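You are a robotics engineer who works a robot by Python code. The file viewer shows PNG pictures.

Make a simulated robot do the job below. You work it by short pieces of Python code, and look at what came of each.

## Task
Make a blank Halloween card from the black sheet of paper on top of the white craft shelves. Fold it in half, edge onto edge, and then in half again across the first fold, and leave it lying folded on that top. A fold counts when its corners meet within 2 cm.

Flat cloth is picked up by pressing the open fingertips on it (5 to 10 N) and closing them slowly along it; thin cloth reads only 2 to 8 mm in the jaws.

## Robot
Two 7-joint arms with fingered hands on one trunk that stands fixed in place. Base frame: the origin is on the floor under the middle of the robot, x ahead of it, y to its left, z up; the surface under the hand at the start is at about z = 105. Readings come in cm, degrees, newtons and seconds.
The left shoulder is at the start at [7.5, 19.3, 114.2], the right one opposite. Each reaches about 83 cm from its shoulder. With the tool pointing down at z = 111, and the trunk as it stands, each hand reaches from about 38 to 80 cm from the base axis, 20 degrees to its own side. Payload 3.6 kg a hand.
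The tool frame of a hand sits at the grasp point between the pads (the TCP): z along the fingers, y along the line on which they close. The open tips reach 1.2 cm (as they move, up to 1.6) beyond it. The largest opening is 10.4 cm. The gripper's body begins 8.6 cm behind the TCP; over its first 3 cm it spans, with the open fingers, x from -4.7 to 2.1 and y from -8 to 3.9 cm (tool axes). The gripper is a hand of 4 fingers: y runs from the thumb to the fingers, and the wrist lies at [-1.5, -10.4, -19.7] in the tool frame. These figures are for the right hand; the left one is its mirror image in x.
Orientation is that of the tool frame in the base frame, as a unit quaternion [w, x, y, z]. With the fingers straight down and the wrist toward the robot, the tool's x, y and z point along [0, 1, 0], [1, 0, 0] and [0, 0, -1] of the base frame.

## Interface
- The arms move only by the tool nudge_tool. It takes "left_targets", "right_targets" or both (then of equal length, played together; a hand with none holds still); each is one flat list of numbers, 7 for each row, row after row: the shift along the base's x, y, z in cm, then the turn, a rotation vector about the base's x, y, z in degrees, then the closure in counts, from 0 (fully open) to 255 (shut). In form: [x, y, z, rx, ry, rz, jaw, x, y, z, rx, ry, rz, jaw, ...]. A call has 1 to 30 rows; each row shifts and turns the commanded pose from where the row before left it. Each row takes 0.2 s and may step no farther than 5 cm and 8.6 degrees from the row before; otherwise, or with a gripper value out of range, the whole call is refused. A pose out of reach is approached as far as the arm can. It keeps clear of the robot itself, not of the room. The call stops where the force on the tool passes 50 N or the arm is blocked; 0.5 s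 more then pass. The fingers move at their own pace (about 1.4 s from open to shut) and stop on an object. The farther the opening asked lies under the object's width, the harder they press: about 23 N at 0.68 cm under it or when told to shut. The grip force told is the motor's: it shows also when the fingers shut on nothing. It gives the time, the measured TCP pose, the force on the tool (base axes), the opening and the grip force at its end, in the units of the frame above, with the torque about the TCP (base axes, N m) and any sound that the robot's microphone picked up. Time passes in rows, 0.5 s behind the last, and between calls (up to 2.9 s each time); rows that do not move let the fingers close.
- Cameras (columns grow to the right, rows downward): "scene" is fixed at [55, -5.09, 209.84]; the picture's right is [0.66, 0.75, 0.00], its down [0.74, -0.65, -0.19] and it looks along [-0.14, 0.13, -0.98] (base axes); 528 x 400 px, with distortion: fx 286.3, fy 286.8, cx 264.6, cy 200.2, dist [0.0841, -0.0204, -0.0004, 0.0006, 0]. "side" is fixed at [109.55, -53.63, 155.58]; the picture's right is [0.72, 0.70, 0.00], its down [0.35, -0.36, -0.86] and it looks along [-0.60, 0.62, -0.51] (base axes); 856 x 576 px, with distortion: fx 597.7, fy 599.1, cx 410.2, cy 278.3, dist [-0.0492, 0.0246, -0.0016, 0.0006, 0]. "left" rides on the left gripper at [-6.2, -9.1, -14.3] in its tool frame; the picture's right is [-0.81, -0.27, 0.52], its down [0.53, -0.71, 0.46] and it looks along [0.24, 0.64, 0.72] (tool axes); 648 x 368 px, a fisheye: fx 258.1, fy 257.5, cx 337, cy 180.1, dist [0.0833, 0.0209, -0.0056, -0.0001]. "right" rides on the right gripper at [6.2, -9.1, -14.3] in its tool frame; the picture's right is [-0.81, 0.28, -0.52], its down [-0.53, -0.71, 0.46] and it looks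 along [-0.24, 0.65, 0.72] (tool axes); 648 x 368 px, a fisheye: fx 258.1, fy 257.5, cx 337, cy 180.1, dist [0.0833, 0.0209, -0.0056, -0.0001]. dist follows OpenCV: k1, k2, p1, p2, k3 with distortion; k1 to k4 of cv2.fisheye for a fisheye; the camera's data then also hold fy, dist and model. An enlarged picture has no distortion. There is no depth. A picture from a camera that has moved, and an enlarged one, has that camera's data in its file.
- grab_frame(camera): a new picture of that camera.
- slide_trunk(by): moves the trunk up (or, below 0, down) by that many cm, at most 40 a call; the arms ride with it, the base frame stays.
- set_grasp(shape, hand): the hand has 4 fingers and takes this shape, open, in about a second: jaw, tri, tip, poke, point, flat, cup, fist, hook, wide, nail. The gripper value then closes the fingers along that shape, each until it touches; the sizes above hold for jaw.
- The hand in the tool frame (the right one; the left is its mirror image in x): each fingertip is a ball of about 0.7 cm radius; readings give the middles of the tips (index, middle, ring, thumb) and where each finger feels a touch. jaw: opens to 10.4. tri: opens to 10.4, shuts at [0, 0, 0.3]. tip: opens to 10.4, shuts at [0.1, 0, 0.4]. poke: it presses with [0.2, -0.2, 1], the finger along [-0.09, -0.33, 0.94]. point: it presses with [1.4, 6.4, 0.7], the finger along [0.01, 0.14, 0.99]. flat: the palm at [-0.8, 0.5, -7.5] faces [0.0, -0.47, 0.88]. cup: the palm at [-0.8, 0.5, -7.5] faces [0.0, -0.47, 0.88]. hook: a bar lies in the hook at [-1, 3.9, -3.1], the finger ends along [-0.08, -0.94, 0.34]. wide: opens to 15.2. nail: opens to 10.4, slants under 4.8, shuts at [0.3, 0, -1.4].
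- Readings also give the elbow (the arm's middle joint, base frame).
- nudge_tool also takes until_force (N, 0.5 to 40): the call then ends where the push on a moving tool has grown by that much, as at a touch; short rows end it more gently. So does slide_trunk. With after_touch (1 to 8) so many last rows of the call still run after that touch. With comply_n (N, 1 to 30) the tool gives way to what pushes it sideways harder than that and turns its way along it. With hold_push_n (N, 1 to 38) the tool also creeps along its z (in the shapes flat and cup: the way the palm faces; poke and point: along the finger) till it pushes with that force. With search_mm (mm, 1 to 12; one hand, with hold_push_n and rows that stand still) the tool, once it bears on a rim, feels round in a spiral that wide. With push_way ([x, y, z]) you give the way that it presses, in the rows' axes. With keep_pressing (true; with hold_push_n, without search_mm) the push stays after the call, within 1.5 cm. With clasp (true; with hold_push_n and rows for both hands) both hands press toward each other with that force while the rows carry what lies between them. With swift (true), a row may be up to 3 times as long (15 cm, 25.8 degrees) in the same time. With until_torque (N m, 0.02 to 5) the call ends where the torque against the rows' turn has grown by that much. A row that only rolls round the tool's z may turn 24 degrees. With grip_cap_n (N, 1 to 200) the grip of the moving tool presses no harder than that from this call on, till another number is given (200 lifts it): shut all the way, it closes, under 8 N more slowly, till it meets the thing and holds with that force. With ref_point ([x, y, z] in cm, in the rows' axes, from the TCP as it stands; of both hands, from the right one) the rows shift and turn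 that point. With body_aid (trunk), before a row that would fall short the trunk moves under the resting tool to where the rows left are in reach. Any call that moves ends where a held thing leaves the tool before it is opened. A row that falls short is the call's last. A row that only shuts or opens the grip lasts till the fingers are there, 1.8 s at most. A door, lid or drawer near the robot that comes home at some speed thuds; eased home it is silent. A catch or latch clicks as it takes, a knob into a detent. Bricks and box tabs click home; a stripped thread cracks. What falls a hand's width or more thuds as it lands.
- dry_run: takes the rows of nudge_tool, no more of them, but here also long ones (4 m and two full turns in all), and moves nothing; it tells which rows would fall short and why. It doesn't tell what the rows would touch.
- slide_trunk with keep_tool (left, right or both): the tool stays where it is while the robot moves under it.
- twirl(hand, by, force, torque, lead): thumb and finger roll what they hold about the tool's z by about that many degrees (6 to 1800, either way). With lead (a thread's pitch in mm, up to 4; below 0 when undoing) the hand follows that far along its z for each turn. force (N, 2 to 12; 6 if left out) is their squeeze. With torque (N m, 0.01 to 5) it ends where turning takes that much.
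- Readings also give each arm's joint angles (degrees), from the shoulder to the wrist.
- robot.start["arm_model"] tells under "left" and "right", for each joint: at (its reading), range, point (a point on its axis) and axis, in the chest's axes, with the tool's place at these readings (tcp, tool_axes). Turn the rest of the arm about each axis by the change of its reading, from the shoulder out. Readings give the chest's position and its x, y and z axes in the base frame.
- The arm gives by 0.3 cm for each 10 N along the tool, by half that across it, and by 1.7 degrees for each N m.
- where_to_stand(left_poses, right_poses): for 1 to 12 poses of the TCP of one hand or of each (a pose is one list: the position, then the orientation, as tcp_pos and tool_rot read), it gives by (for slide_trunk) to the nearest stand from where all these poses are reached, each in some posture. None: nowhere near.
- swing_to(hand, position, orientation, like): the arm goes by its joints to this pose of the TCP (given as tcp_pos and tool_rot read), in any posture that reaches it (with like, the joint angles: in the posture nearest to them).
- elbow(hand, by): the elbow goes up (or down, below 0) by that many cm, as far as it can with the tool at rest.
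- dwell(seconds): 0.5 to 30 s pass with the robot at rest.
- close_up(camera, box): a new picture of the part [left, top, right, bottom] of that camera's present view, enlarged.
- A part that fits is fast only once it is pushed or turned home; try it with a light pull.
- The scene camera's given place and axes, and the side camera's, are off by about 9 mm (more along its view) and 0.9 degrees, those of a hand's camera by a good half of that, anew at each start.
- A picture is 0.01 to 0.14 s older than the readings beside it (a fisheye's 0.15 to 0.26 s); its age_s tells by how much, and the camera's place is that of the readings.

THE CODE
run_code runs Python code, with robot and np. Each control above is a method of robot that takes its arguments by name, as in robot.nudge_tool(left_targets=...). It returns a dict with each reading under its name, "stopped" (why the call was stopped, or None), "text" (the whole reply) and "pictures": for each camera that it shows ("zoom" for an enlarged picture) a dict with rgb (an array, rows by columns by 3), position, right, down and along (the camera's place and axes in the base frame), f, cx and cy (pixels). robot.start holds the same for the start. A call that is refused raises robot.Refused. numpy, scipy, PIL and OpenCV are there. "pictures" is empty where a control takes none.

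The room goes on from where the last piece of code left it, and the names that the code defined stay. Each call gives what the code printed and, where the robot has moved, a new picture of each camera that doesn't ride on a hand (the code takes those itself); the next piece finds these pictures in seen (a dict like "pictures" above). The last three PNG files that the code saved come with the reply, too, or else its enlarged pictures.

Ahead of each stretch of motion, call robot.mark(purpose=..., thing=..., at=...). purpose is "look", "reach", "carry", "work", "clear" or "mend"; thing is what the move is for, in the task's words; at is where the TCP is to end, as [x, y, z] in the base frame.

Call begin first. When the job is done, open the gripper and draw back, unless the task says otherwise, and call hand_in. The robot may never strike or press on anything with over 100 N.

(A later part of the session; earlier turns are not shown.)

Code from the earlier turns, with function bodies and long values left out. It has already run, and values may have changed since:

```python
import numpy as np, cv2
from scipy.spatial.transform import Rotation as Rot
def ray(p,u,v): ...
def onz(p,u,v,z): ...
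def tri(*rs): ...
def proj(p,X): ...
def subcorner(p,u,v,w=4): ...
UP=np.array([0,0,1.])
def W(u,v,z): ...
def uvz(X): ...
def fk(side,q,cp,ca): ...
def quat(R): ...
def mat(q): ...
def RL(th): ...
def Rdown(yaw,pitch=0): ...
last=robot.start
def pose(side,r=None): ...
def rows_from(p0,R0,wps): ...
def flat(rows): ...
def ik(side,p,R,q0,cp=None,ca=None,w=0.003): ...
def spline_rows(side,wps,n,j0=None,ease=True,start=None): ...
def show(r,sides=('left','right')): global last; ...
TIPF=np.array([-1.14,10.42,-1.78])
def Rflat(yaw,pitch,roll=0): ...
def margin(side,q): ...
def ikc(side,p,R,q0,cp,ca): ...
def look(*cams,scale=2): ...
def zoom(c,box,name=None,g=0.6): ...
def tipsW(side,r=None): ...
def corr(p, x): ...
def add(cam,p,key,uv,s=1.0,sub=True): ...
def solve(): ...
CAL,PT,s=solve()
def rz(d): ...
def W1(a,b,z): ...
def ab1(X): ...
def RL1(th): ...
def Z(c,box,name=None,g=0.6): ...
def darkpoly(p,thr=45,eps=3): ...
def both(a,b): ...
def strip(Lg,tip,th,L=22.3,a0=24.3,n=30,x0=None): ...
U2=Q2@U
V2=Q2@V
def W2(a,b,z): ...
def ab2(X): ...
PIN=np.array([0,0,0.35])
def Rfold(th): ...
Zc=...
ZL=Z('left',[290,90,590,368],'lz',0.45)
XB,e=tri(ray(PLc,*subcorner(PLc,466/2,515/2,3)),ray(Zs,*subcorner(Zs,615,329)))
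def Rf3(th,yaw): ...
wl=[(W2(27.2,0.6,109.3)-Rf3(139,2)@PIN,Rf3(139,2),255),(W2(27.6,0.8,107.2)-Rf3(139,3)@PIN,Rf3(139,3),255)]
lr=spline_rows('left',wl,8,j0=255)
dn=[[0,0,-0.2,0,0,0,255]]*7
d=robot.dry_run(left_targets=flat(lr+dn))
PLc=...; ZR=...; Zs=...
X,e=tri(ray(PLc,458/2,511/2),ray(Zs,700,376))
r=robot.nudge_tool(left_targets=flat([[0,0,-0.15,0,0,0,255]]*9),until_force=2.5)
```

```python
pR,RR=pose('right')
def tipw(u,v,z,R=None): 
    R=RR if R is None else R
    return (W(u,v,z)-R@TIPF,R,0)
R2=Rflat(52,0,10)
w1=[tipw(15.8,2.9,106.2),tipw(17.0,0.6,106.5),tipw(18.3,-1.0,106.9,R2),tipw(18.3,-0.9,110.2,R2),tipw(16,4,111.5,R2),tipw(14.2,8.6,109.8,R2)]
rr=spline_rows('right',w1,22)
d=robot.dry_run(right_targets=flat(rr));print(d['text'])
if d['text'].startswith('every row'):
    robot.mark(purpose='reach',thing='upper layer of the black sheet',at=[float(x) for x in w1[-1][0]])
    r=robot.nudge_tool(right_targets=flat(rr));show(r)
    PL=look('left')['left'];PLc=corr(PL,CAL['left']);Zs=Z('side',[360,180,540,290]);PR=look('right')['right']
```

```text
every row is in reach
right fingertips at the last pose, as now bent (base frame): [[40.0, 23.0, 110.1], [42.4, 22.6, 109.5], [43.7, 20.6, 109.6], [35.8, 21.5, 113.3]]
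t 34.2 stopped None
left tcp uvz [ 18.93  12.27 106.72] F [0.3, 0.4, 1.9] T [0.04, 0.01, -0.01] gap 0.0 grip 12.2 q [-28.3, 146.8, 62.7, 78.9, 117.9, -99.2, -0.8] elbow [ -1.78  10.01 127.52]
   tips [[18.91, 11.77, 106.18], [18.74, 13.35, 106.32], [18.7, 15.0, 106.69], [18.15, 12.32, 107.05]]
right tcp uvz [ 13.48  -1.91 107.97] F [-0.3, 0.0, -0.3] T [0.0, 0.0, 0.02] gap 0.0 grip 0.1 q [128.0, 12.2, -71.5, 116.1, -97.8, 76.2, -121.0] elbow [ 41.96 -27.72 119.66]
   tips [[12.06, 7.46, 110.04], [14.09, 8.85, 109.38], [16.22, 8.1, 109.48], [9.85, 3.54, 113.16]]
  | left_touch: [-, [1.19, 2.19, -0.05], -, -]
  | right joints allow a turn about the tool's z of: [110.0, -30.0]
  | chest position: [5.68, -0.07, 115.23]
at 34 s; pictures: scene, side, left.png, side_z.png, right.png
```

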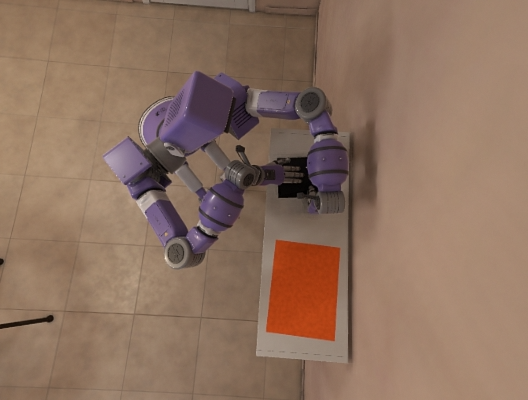

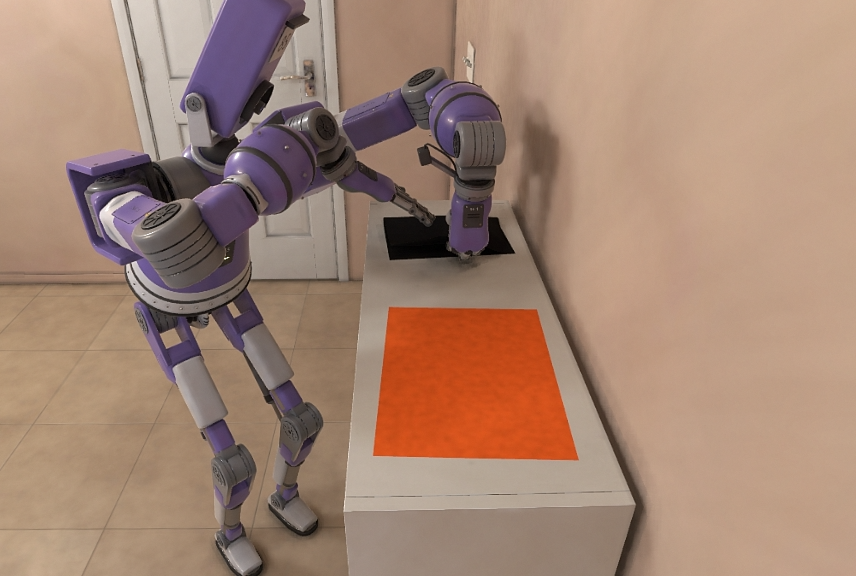

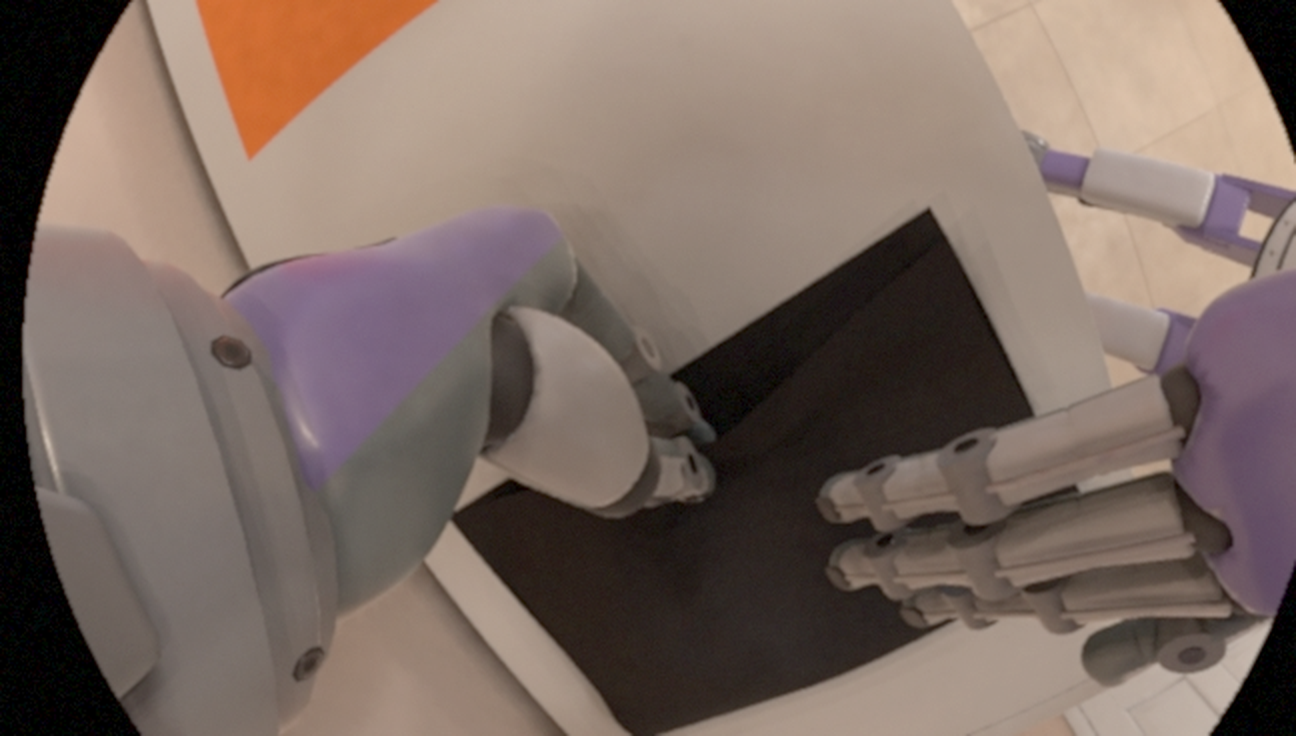

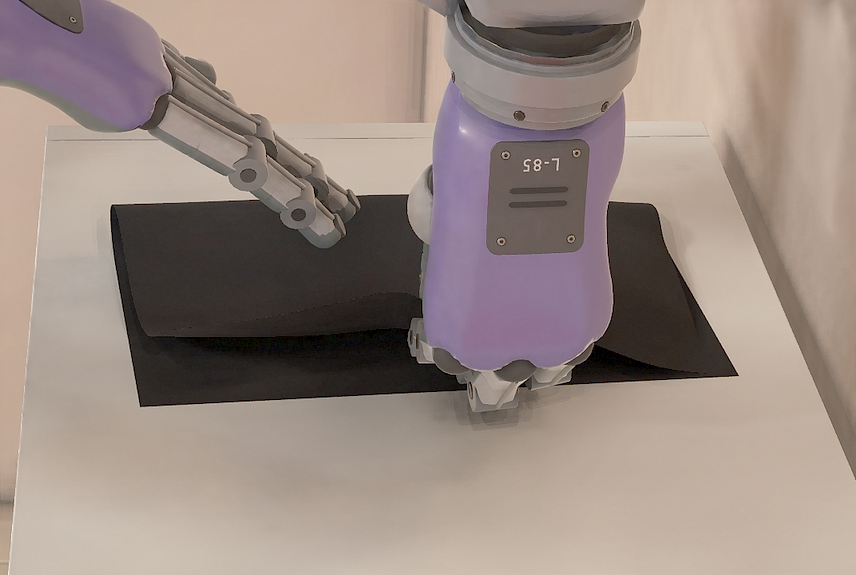

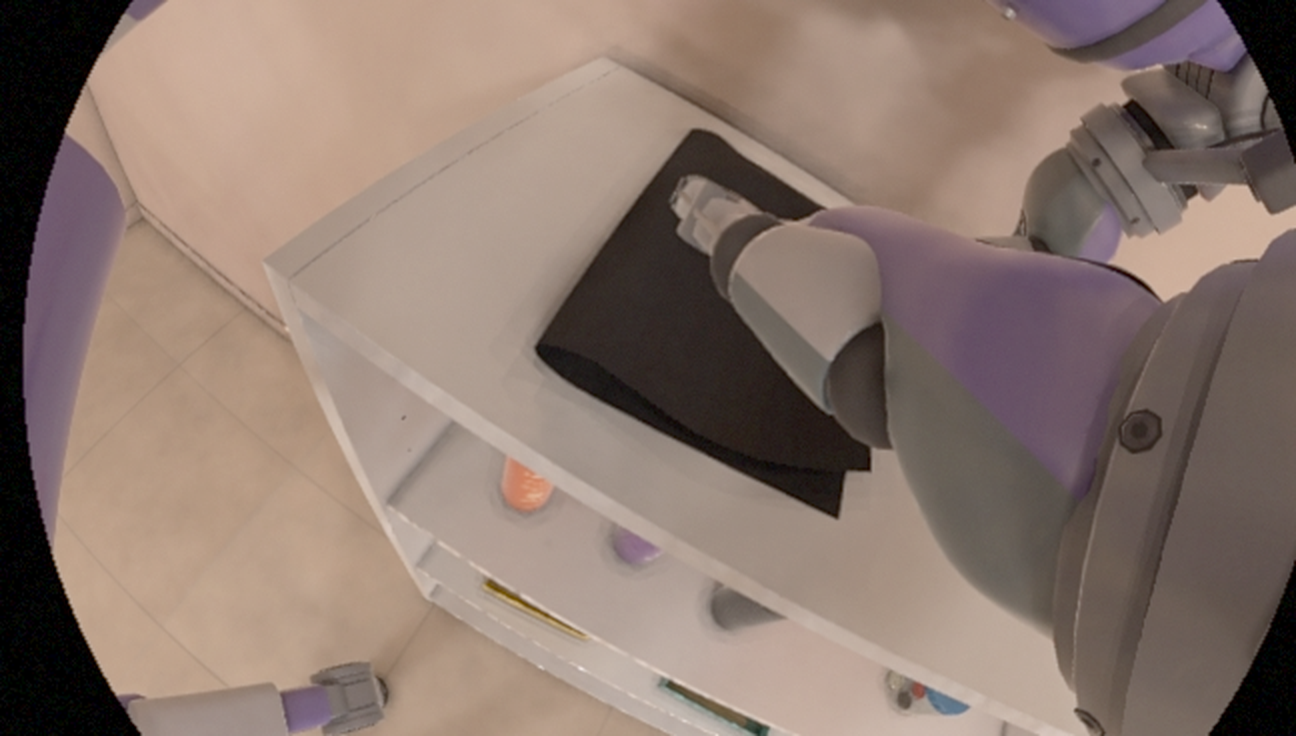

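```python
PRc=corr(PR,CAL['right'])
X,e=tri(ray(PLc,945/2,235/2),ray(Zs,148,336),ray(PRc,871/2,471/2));print('A',ab2(X),e)
X,e=tri(ray(PLc,451/2,518/2),ray(Zs,702,373));print('B',ab2(X),e, ab2(onz(PLc,451/2,518/2,105.2)),ab2(onz(Zs,702,373,105.2)))
for k,b in [('C',(738,375)),('D',(140,406))]: print(k,ab2(onz(Zs,*subcorner(Zs,*b),105.02)))
print('D',ab2(onz(PRc,838/2,518/2,105.02)),ab2(onz(PLc,931/2,208/2,105.02)))
print('loop ends',ab2(tri(ray(PRc,536/2,349/2),ray(Zs,111,207))[0]),ab2(tri(ray(PRc,692/2,131/2),ray(Zs,655,206))[0]))
ZL=Z('left',[190,200,300,310],'lz',0.4);Zb=Z('side',[475,225,525,262],'sz',0.4);ZR=Z('right',[255,155,455,275],'rz',0.45)
```

```text
A [ 30.26 -10.19 107.94] [0.09455008564449116, 0.3809426532191471, 0.3175669902059939]
B [ 29.72  10.87 105.59] [0.45879775589786137, 0.4587977558978605] [ 29.49  11.84 105.2 ] [ 29.67  10.58 105.2 ]
C [ 29.61  12.02 105.02]
D [ 30.75 -10.89 105.02]
D [ 31.04 -10.68 105.02] [ 30.71 -11.15 105.02]
loop ends [ 16.29 -11.65 106.58] [ 14.85  11.52 105.26]
at 34 s; pictures: lz.png, sz.png, rz.png
```

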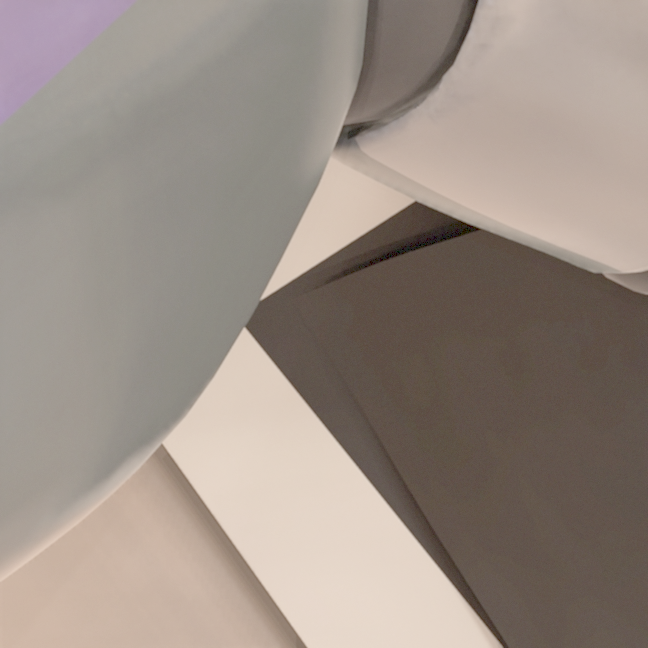

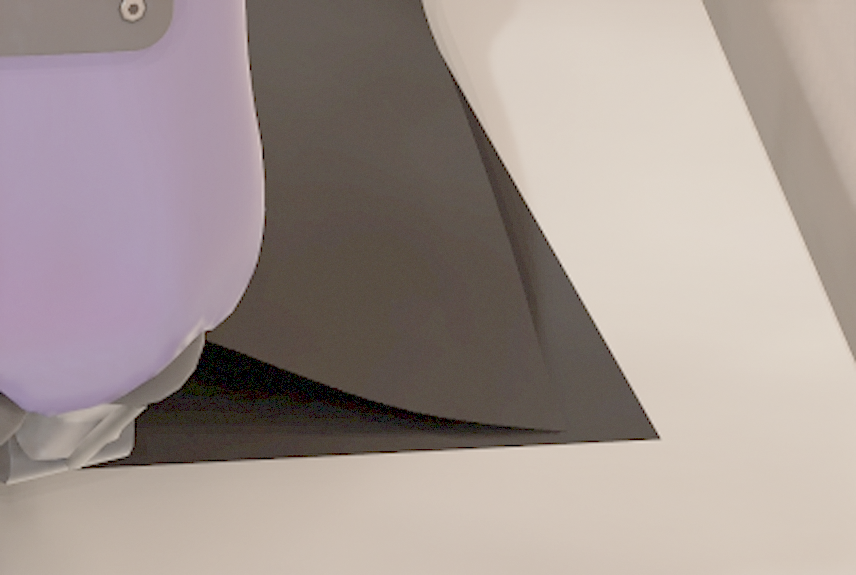

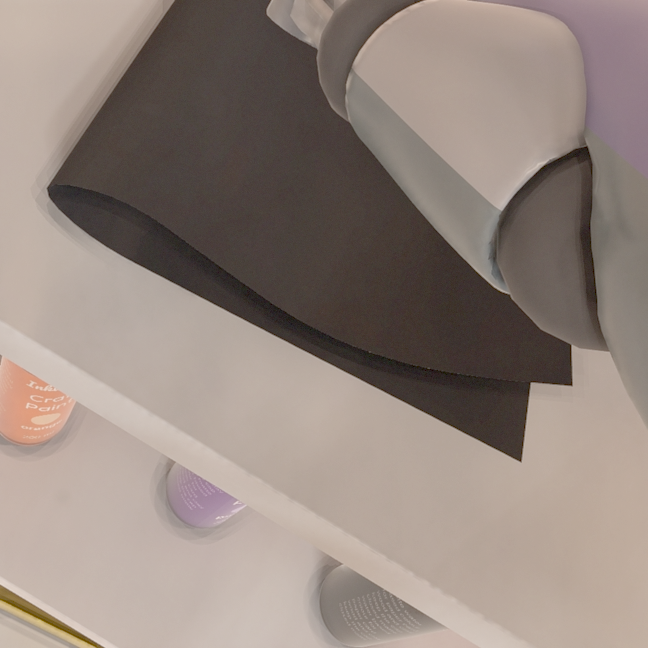

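```python
robot.mark(purpose='work',thing='black sheet of paper: hold both layers down',at=[float(x) for x in pose('right')[0]-3.8*UP])
r=robot.nudge_tool(right_targets=flat([[0,0,-0.5,0,0,0,0]]*6+[[0,0,-0.2,0,0,0,0]]*8),until_force=3);show(r,['right'])
r=robot.nudge_tool(right_targets=flat([[0]*7]*4),hold_push_n=8,push_way=[0,0,-1],keep_pressing=True);show(r)
PL=look('left')['left'];PLc=corr(PL,CAL['left']);Zs=Z('side',[360,180,540,290]);PR=look('right')['right']
```

```text
t 37.4 stopped stopped in row 14 (right hand): the force on the tool changed by as much as was asked; the commanded pose now lies on the row's line, as far along as the tool got
right tcp uvz [ 13.64  -1.97 104.05] F [1.3, -0.4, 1.4] T [0.1, -0.1, 0.0] gap 0.0 grip 0.0 q [124.0, 13.2, -75.3, 119.5, -104.0, 73.7, -119.3] elbow [ 42.25 -27.87 117.14]
   tips [[12.26, 7.38, 106.28], [14.28, 8.73, 105.68], [16.49, 8.16, 105.69], [10.03, 3.43, 109.3]]
  | left_touch: [-, [1.23, 2.25, -0.15], -, -]
  | right joints allow a turn about the tool's z of: [140.0, -30.0]
  | chest position: [5.68, -0.07, 115.23]
  | stopped in row 14 (right hand): the force on the tool changed by as much as was asked; the commanded pose now lies on the row's line, as far along as the tool got
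t 38.6 stopped None
left tcp uvz [ 18.91  12.25 106.72] F [0.4, 0.6, 0.9] T [0.04, -0.06, 0.0] gap 0.0 grip 11.8 q [-28.3, 146.7, 62.7, 78.9, 117.8, -99.1, -0.8] elbow [ -1.78  10.01 127.52]
   tips [[18.9, 11.75, 106.18], [18.72, 13.34, 106.31], [18.69, 14.99, 106.69], [18.13, 12.3, 107.05]]
right tcp uvz [ 13.5   -1.91 103.86] F [-0.8, -2.0, 5.5] T [0.47, -0.53, -0.09] gap 0.0 grip 0.1 q [123.6, 13.4, -75.7, 120.2, -105.6, 73.2, -118.6] elbow [ 42.51 -28.24 116.63]
   tips [[11.98, 7.29, 106.14], [13.88, 8.85, 105.6], [16.43, 8.15, 105.63], [9.89, 3.41, 109.19]]
  | left_mean force: [0.34, 0.55, 1.08]
  | left_touch: [-, [1.22, 2.22, 0.04], -, -]
  | right_mean force: [-0.57, -1.42, 4.54]
  | right_still pressing with: 8
  | right joints allow a turn about the tool's z of: [140.0, -30.0]
  | chest position: [5.65, -0.09, 115.24]
at 39 s; pictures: scene, side, left.png, side_z.png, right.png
```

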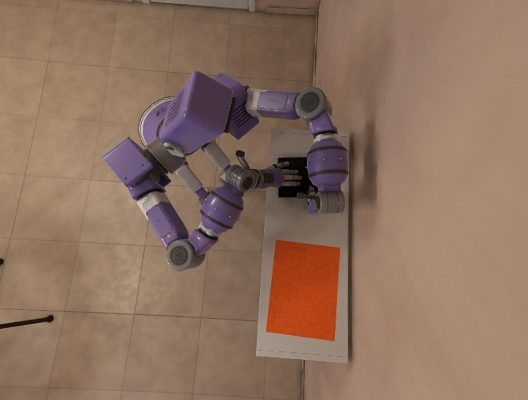

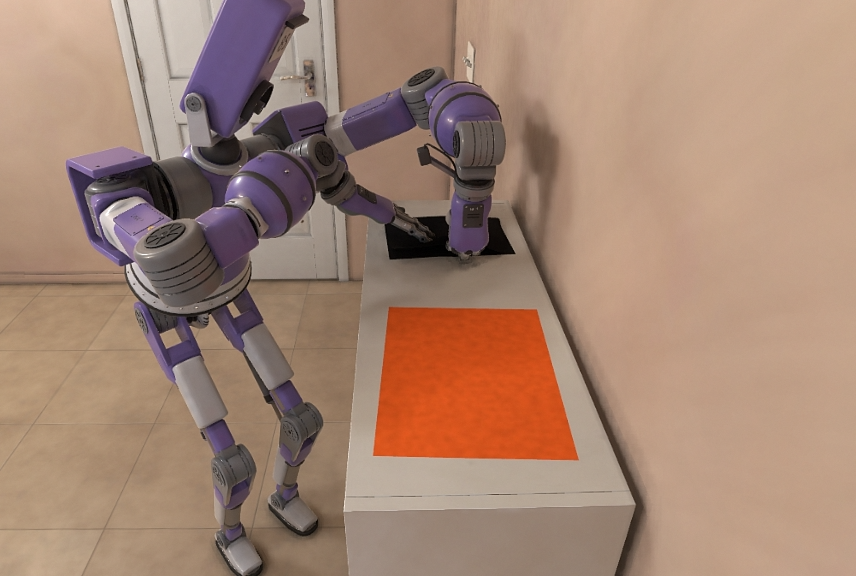

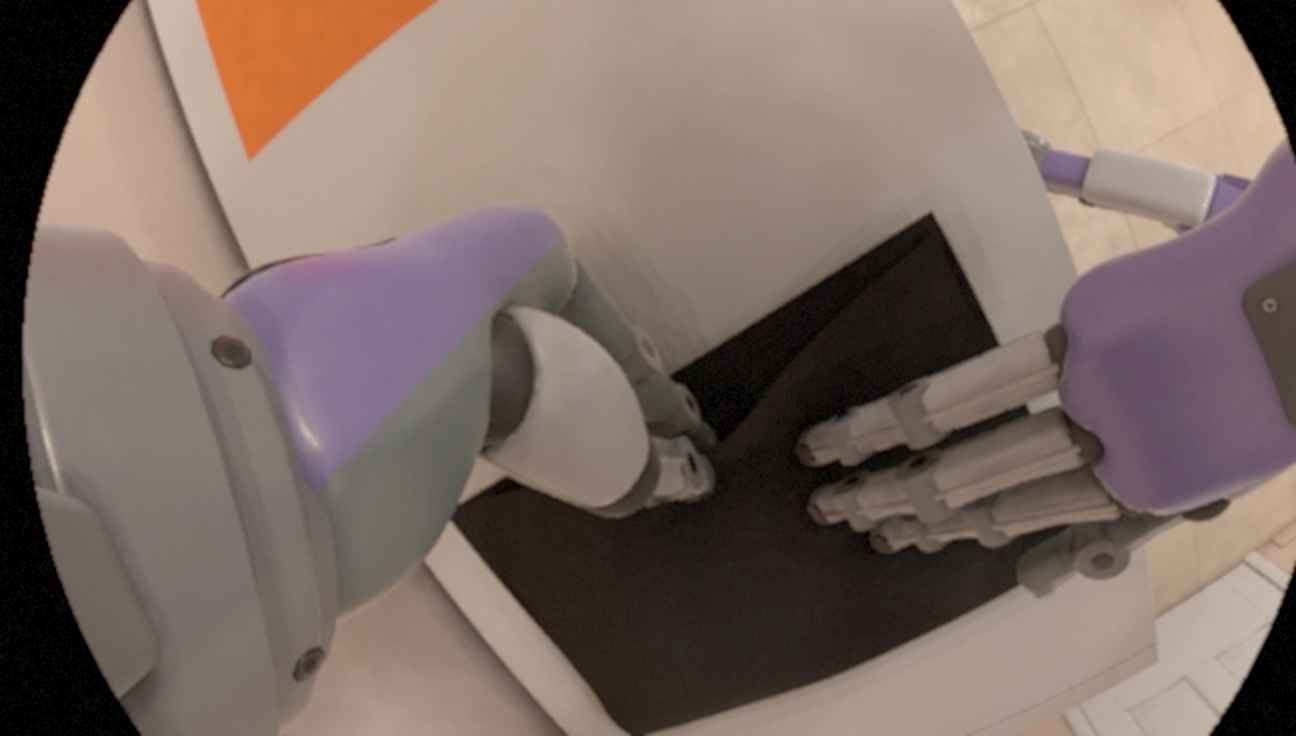

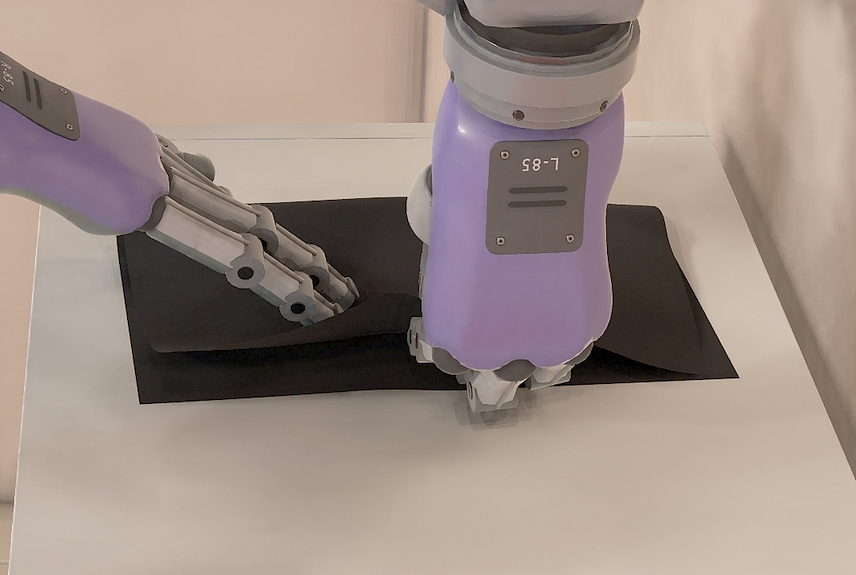

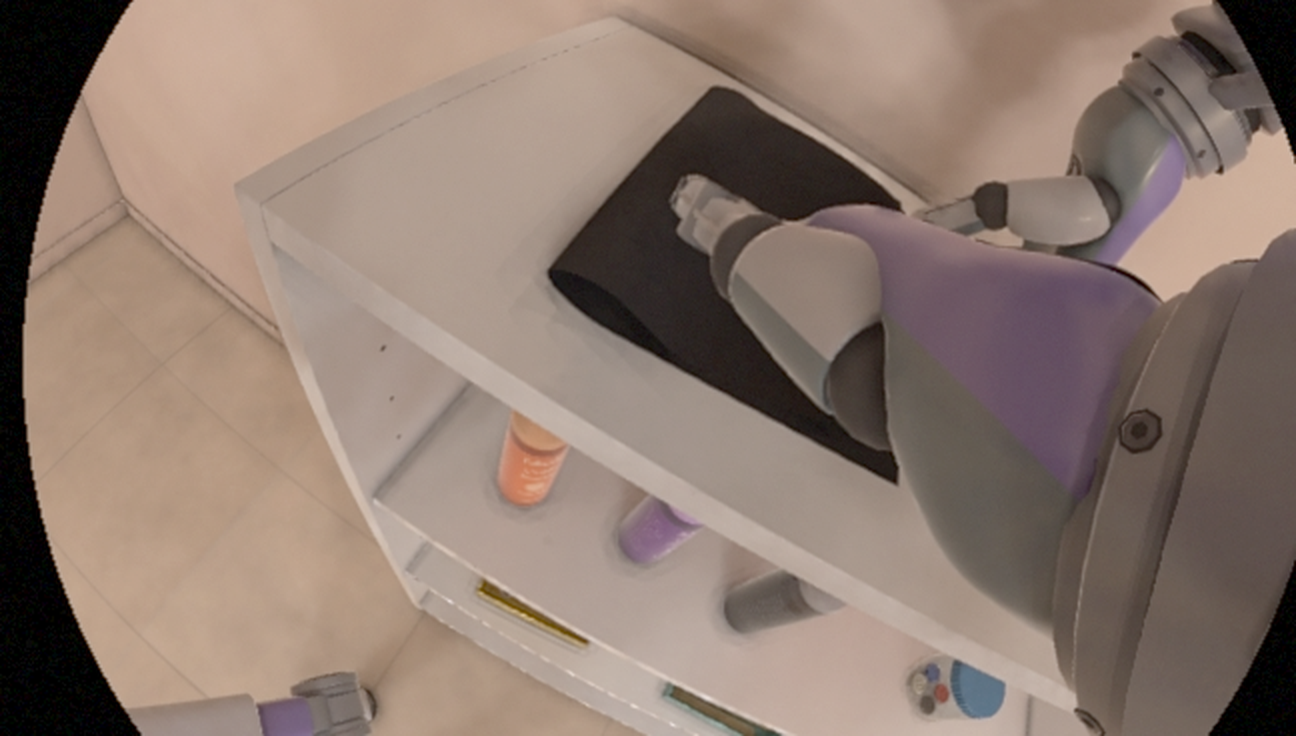

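```python
pL,RLc=pose('left')
Q3=rz(2.2);U3=Q3@U2;V3=Q3@V2
def Rl(th): return Q3@Rfold(th)
rel=[list(0.0*U3+0.12*UP)+[0,0,0,235],list(0.15*U3+0.3*UP)+[0,0,0,215],list(0.4*U3+0.35*UP)+[0,0,0,205],list(0.8*U3+0.35*UP)+[0,0,0,205],list(1.0*U3+0.4*UP)+[0,0,0,205]]
p1=pL+np.array(rel)[:,:3].sum(0)
w=[(p1+1.4*U3+1.2*UP,Rl(134),205),(p1+1.0*U3+4.5*UP,Rl(122),220),(W2(24,4,114),Rl(105),255),(W2(18.3,3,111),Rl(95),255)]
lr=rel+spline_rows('left',w,16,j0=205,start=(p1,RLc))
d=robot.dry_run(left_targets=flat(lr));print(d['text'])
q=np.array(last['left_joint angles'])
for ww in w:
    q,e=ik('left',ww[0],ww[1],q); pts=fk('left',q,last['chest position'],last['chest axes'])[2]
    print(q.round(0),round(e,2),'wrist',uvz(pts[5]),'cam',uvz(ww[0]+ww[1]@np.array([-6.2,-9.1,-14.3])))
pR,RR=pose('right');print('right wrist',uvz(pR+RR@np.array([-1.5,-10.4,-19.7])),'cam',uvz(pR+RR@np.array([6.2,-9.1,-14.3])))
```

```text
left hand would fall short: row 5 (row 5: joint 2, 6 at its end (1 is at the shoulder); short by 1.0 cm and 0.0 degrees; another posture of the arm reaches the last pose; with body_aid the robot looks for a place from which the rows are in reach)
left fingertips at the last pose, as now bent (base frame): [[42.8, 29.4, 110.5], [43.8, 30.7, 110.5], [44.7, 32.1, 110.8], [42.4, 30.6, 110.6]]
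[ -41.  144.   90.   77.  104. -109.    3.] 2.05 wrist [ 26.33  14.27 130.62] cam [ 26.28   6.6  126.15]
[ -38.  142.   94.   78.  105. -105.    2.] 0.0 wrist [ 23.8   14.31 134.97] cam [ 22.33   6.46 129.79]
[-38. 120. 100.  94. 106. -96.  -2.] 0.0 wrist [ 10.07  17.18 135.73] cam [ 10.19   9.38 130.27]
[-40. 101. 101. 110. 109. -85.  -5.] 0.0 wrist [  0.67  16.08 131.54] cam [  1.74   8.31 126.14]
right wrist [ 19.31 -11.9  122.96] cam [ 10.69 -11.27 119.03]
at 39 s; pictures: scene, side
```

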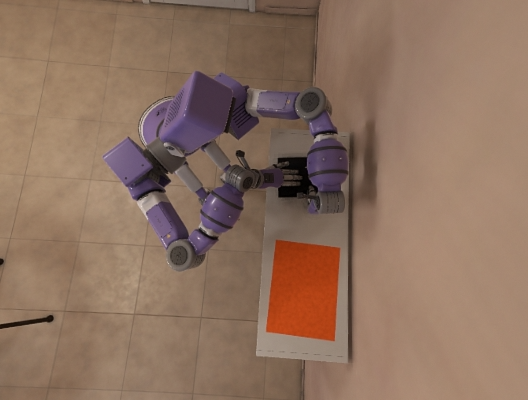

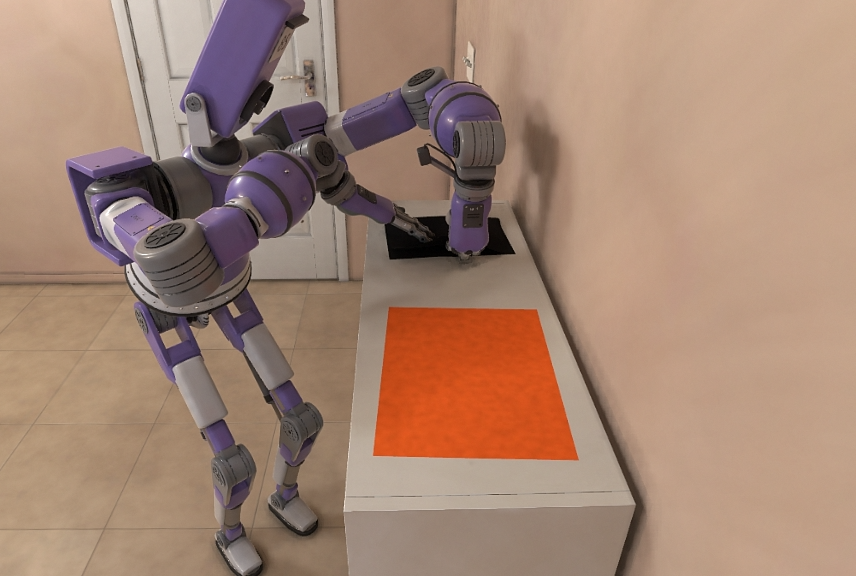

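```python
def rv(d): return list(V3*d)
rel=[list(0.12*UP)+[0,0,0,235],list(0.1*U3+0.3*UP)+rv(-1)+[215],list(0.35*U3+0.35*UP)+rv(-2.5)+[205],list(0.8*U3+0.45*UP)+rv(-3.5)+[205],list(1.0*U3+0.55*UP)+rv(-4)+[205]]
p1=pL+np.array(rel)[:,:3].sum(0);R1=Rot.from_rotvec(np.radians(-11)*V3).as_matrix()@RLc
w=[(p1+1.3*U3+1.4*UP,Rl(122),205),(p1+0.8*U3+4.5*UP,Rl(114),220),(W2(24,4,114),Rl(103),255),(W2(18.3,3,111),Rl(95),255)]
lr=rel+spline_rows('left',w,15,j0=205,start=(p1,R1))
d=robot.dry_run(left_targets=flat(lr));print(d['text'])
if d['text'].startswith('every row'):
    robot.mark(purpose='reach',thing='fold line of the black sheet',at=[float(x) for x in w[-1][0]])
    r=robot.nudge_tool(left_targets=flat(lr));show(r)
    if r['stopped']: print('STOPPED')
    PL=look('left')['left'];PLc=corr(PL,CAL['left']);Zs=Z('side',[360,180,540,290]);PR=look('right')['right']
```

```text
every row is in reach
left fingertips at the last pose, as now bent (base frame): [[42.8, 29.5, 110.5], [43.8, 30.7, 110.5], [44.7, 32.1, 110.8], [42.4, 30.6, 110.6]]
t 43.9 stopped None
left tcp uvz [  9.38  14.56 110.88] F [0.0, 1.0, -0.3] T [-0.01, 0.01, 0.01] gap 0.0 grip 11.8 q [-14.9, 100.7, 72.4, 110.8, 112.2, -80.5, -6.7] elbow [-25.1    9.43 119.82]
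   tips [[9.77, 13.95, 110.45], [9.48, 15.53, 110.62], [9.71, 17.38, 110.81], [9.06, 14.53, 110.7]]
right tcp uvz [ 13.53  -1.87 103.85] F [-1.7, -0.6, 7.7] T [0.55, -0.59, 0.03] gap 0.0 grip 0.1 q [123.1, 13.7, -75.9, 120.6, -106.3, 72.7, -118.8] elbow [ 42.5  -28.04 116.89]
   tips [[11.88, 7.36, 106.19], [14.09, 8.88, 105.77], [16.33, 8.05, 105.73], [9.89, 3.39, 109.22]]
  | right_still pressing with: 8
  | left joints allow a turn about the tool's z of: [120.0, -160.0]
  | chest position: [5.64, 0.02, 115.45]
at 44 s; pictures: scene, side, left.png, side_z.png, right.png
```

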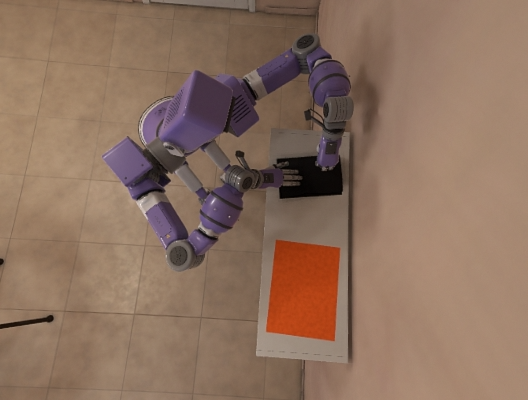

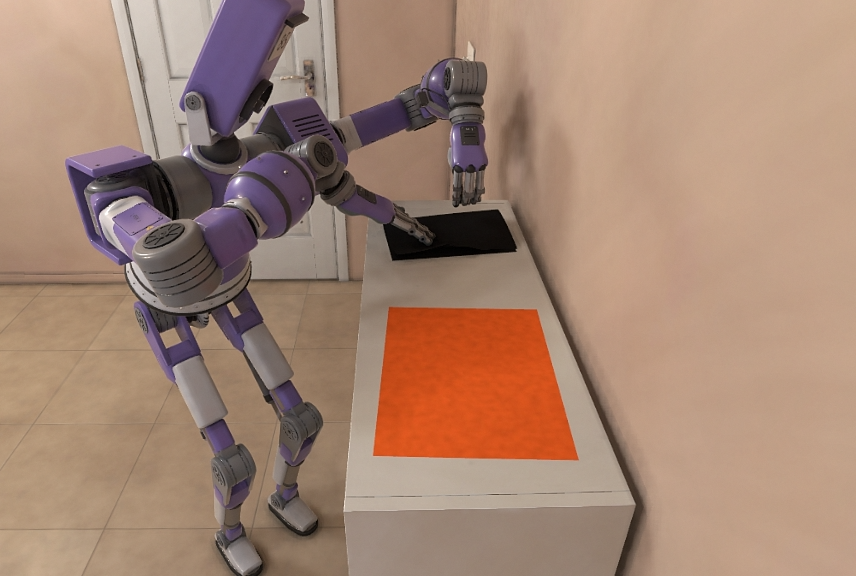

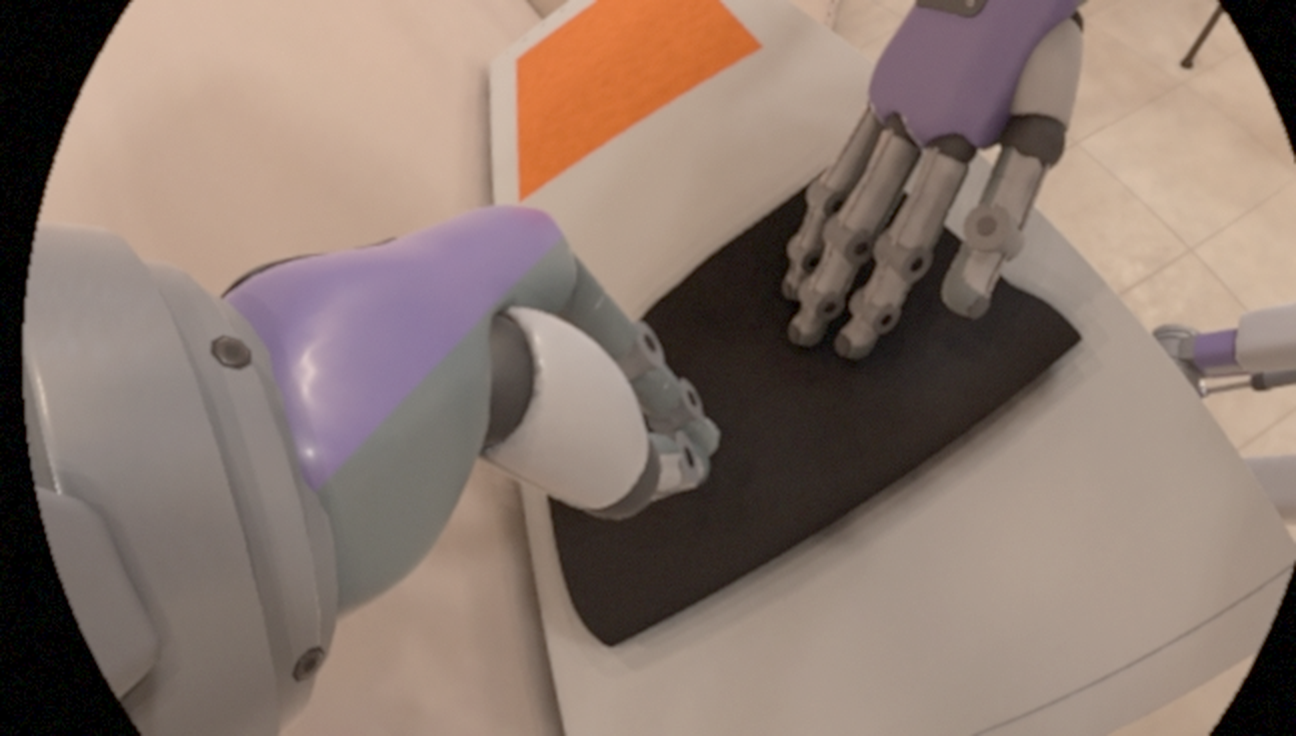

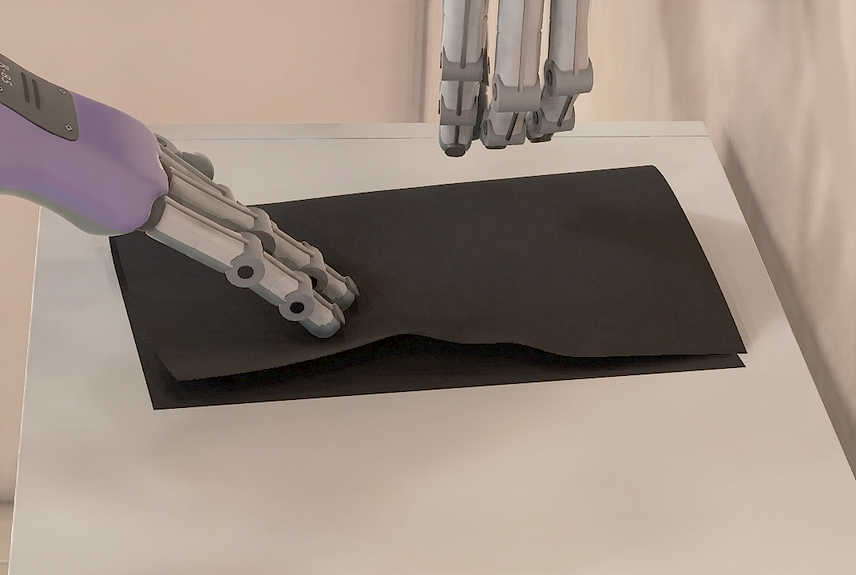

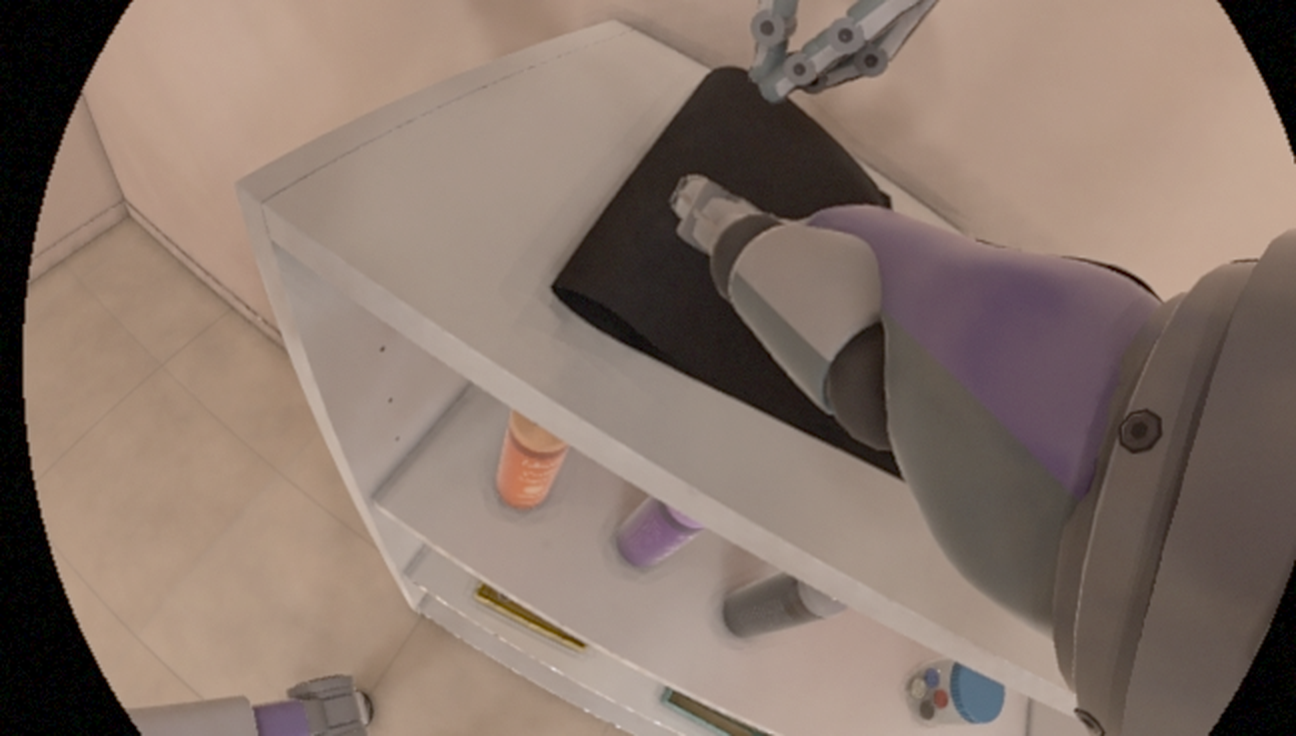

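```python
Zc=Z('scene',[265,140,355,208],'sc',0.4);PRc=corr(PR,CAL['right'])
for k,b in [('C',(745,366)),('D',(154,409))]: print(k,ab2(onz(Zs,*subcorner(Zs,*b),105.02)))
for z in (105.2,105.7,106.2): print(z,'A',ab2(onz(Zs,178,380,z)),'B',ab2(onz(Zs,747,353,z)))
print('loop front',ab2(tri(ray(PRc,552/2,289/2),ray(PLc,1081/2,338/2))[0]))
print('loop back',ab2(onz(PLc,611/2,646/2,106.3)))
print(darkpoly(Zc).tolist())
print(last['left_fingertips'])
```

```text
C [ 28.91  12.44 105.02]
D [ 31.02 -10.39 105.02]
105.2 A [ 29.06  -9.38 105.2 ] B [ 28.14  12.65 105.2 ]
105.7 A [ 30.    -9.42 105.7 ] B [ 29.09  12.4  105.7 ]
106.2 A [ 30.94  -9.45 106.2 ] B [ 30.03  12.14 106.2 ]
loop front [ 16.09 -11.85 106.29]
loop back [ 13.53  10.72 106.3 ]
[[434, 89], [431, 130], [402, 161], [401, 173], [375, 179], [374, 165], [365, 170], [360, 184], [334, 184], [330, 175], [334, 173], [334, 164], [295, 146], [294, 129], [305, 118], [306, 94], [71, 111], [72, 138], [134, 122], [143, 134], [143, 142], [134, 151], [102, 158], [98, 163], [98, 159], [72, 156], [64, 145], [51, 143], [44, 147], [57, 156], [62, 166], [86, 166], [102, 181], [97, 171], [152, 171], [197, 178], [197, 195], [171, 194], [162, 199], [142, 195], [134, 200], [108, 200], [109, 205], [203, 207], [218, 214], [219, 226], [211, 232], [110, 235], [110, 240], [204, 247], [206, 264], [164, 269], [97, 267], [83, 279], [88, 343], [451, 320], [450, 304], [456, 302], [453, 223], [443, 124]]
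[[-0.62, 0.41, 0.4], [0.97, 0.15, 0.24], [2.81, 0.41, 0.01], [-0.02, -0.3, 0.21]]
at 44 s; pictures: sc.png
```

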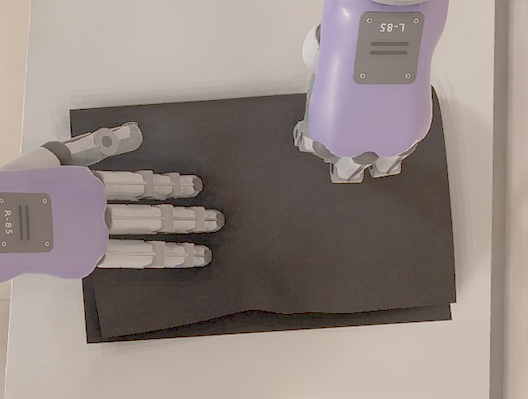

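```python
res={}
for k,a,b in [('A',(102,337),(178,380)),('B',(456,302.5),(747,353)),('C',(451,320),(745,366)),('D',(87,343.5),(154,409))]:
    X,e=tri(ray(Zc,*a),ray(Zs,*b));res[k]=X;print(k,ab2(X),np.round(e,2))
print(res['A']-res['D'],res['B']-res['C'])
print('front apex',ab2(tri(ray(Zc,70,110),ray(PLc,1081/2,338/2),ray(PRc,552/2,289/2))[0]),'back apex',ab2(tri(ray(Zc,434,87),ray(PLc,611/2,646/2))[0]))
print('right tips',ab2(tipsW('right')))
```

```text
A [ 30.84  -9.44 106.15] [0.01 0.01]
B [ 27.73  12.77 104.99] [0.01 0.01]
C [ 28.87  12.43 105.03] [0. 0.]
D [ 31.07 -10.34 105.07] [0.03 0.03]
[0.44 0.81 1.07] [-0.61  1.02 -0.04]
front apex [ 16.14 -11.81 106.23] back apex [ 13.68  11.55 105.15]
right tips [[ 20.83  -4.11 106.19]
 [ 23.03  -2.58 105.77]
 [ 25.27  -3.4  105.73]
 [ 18.85  -8.08 109.22]]
at 44 s; pictures: none, as the robot has not moved
```

```python
M1=W2(15.82,-11.8,0);M2=W2(13.31,10.96,0)
Vc=(M2-M1)/np.linalg.norm(M2-M1);Uc=np.cross(Vc,UP);Mc=(M1+M2)/2
def WC(a,b,z): return Mc+a*Uc+b*Vc+z*UP   # a inward from the crease, b along it
def abc(X):
    X=np.array(X)-Mc; return np.stack([X@Uc,X@Vc,X@UP],-1)
yawc=np.degrees(np.arctan2(Uc[1],Uc[0]));print(yawc)
TIPL=np.array([1.0,0.3,0.27])
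RP=Rflat(yawc,0,-6)
print((np.array(last['left_fingertips'])-TIPL)@RP.T@np.stack([Uc,Vc,UP],1))
w=[(WC(1.4,1.6,108.4)-RP@TIPL,RP,255),(WC(1.0,1.5,106.6)-RP@TIPL,RP,255)]
lr=spline_rows('left',w,8,j0=255)
robot.mark(purpose='work',thing='black sheet of paper: crease the first fold',at=[float(x) for x in WC(0.7,1.5,105.7)-RP@TIPL])
r=robot.nudge_tool(left_targets=flat(lr));show(r,['left'])
r=robot.nudge_tool(left_targets=flat([list(-0.1*Uc-0.2*UP)+[0,0,0,255]]*3+[[0,0,-0.15,0,0,0,255]]*6),until_force=7);show(r)
print(abc(tipsW('left')))
PL=look('left')['left'];PLc=corr(PL,CAL['left']);Zs=Z('side',[360,180,540,290]);PR=look('right')['right']
```

```text
-36.65678332201774
[[ 0.11 -1.62  0.04]
 [-0.15 -0.03  0.03]
 [ 0.11  1.83  0.07]
 [-0.6  -1.01  0.17]]
t 46.1 stopped None
left tcp uvz [  6.35  11.74 107.03] F [-0.5, 0.6, 0.9] T [0.01, 0.01, 0.0] gap 0.0 grip 12.6 q [-14.2, 86.7, 70.4, 121.9, 111.0, -76.8, -2.3] elbow [-29.67   6.58 114.4 ]
   tips [[6.83, 11.23, 106.72], [6.41, 12.69, 106.68], [6.08, 14.48, 106.75], [5.93, 11.81, 106.8]]
  | right_still pressing with: 8
  | right_touch: [-, [-1.16, 10.61, -1.26], -, -]
  | left joints allow a turn about the tool's z of: [170.0, -180.0]
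  | chest position: [5.67, 0.05, 115.45]
t 48.6 stopped stopped in row 8 (left hand): the force on the tool changed by as much as was asked; the commanded pose now lies on the row's line, as far along as the tool got
left tcp uvz [  6.09  11.79 106.19] F [-0.1, -0.7, 2.4] T [-0.03, -0.06, -0.03] gap 0.0 grip 12.2 q [-14.4, 85.7, 69.5, 122.4, 110.3, -76.3, -2.9] elbow [-29.86   6.42 114.2 ]
   tips [[6.48, 11.07, 105.83], [6.14, 12.74, 105.84], [5.81, 14.54, 105.91], [5.67, 11.87, 105.97]]
right tcp uvz [ 13.56  -1.85 103.86] F [-1.0, 0.3, 9.4] T [0.6, -0.64, 0.02] gap 0.0 grip 0.1 q [123.0, 13.7, -76.0, 120.7, -106.5, 72.7, -118.6] elbow [ 42.5  -28.04 116.89]
   tips [[12.14, 7.42, 106.29], [14.14, 8.84, 105.67], [16.41, 8.05, 105.78], [9.94, 3.41, 109.25]]
  | right_still pressing with: 8
  | left joints allow a turn about the tool's z of: [170.0, -180.0]
  | chest position: [5.64, 0.01, 115.45]
  | stopped in row 8 (left hand): the force on the tool changed by as much as was asked; the commanded pose now lies on the row's line, as far along as the tool got
[[  0.84  -0.09 105.83]
 [  0.67   1.6  105.84]
 [  0.54   3.42 105.91]
 [  0.11   0.78 105.97]]
at 51 s; pictures: scene, side, left.png, side_z.png, right.png
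```

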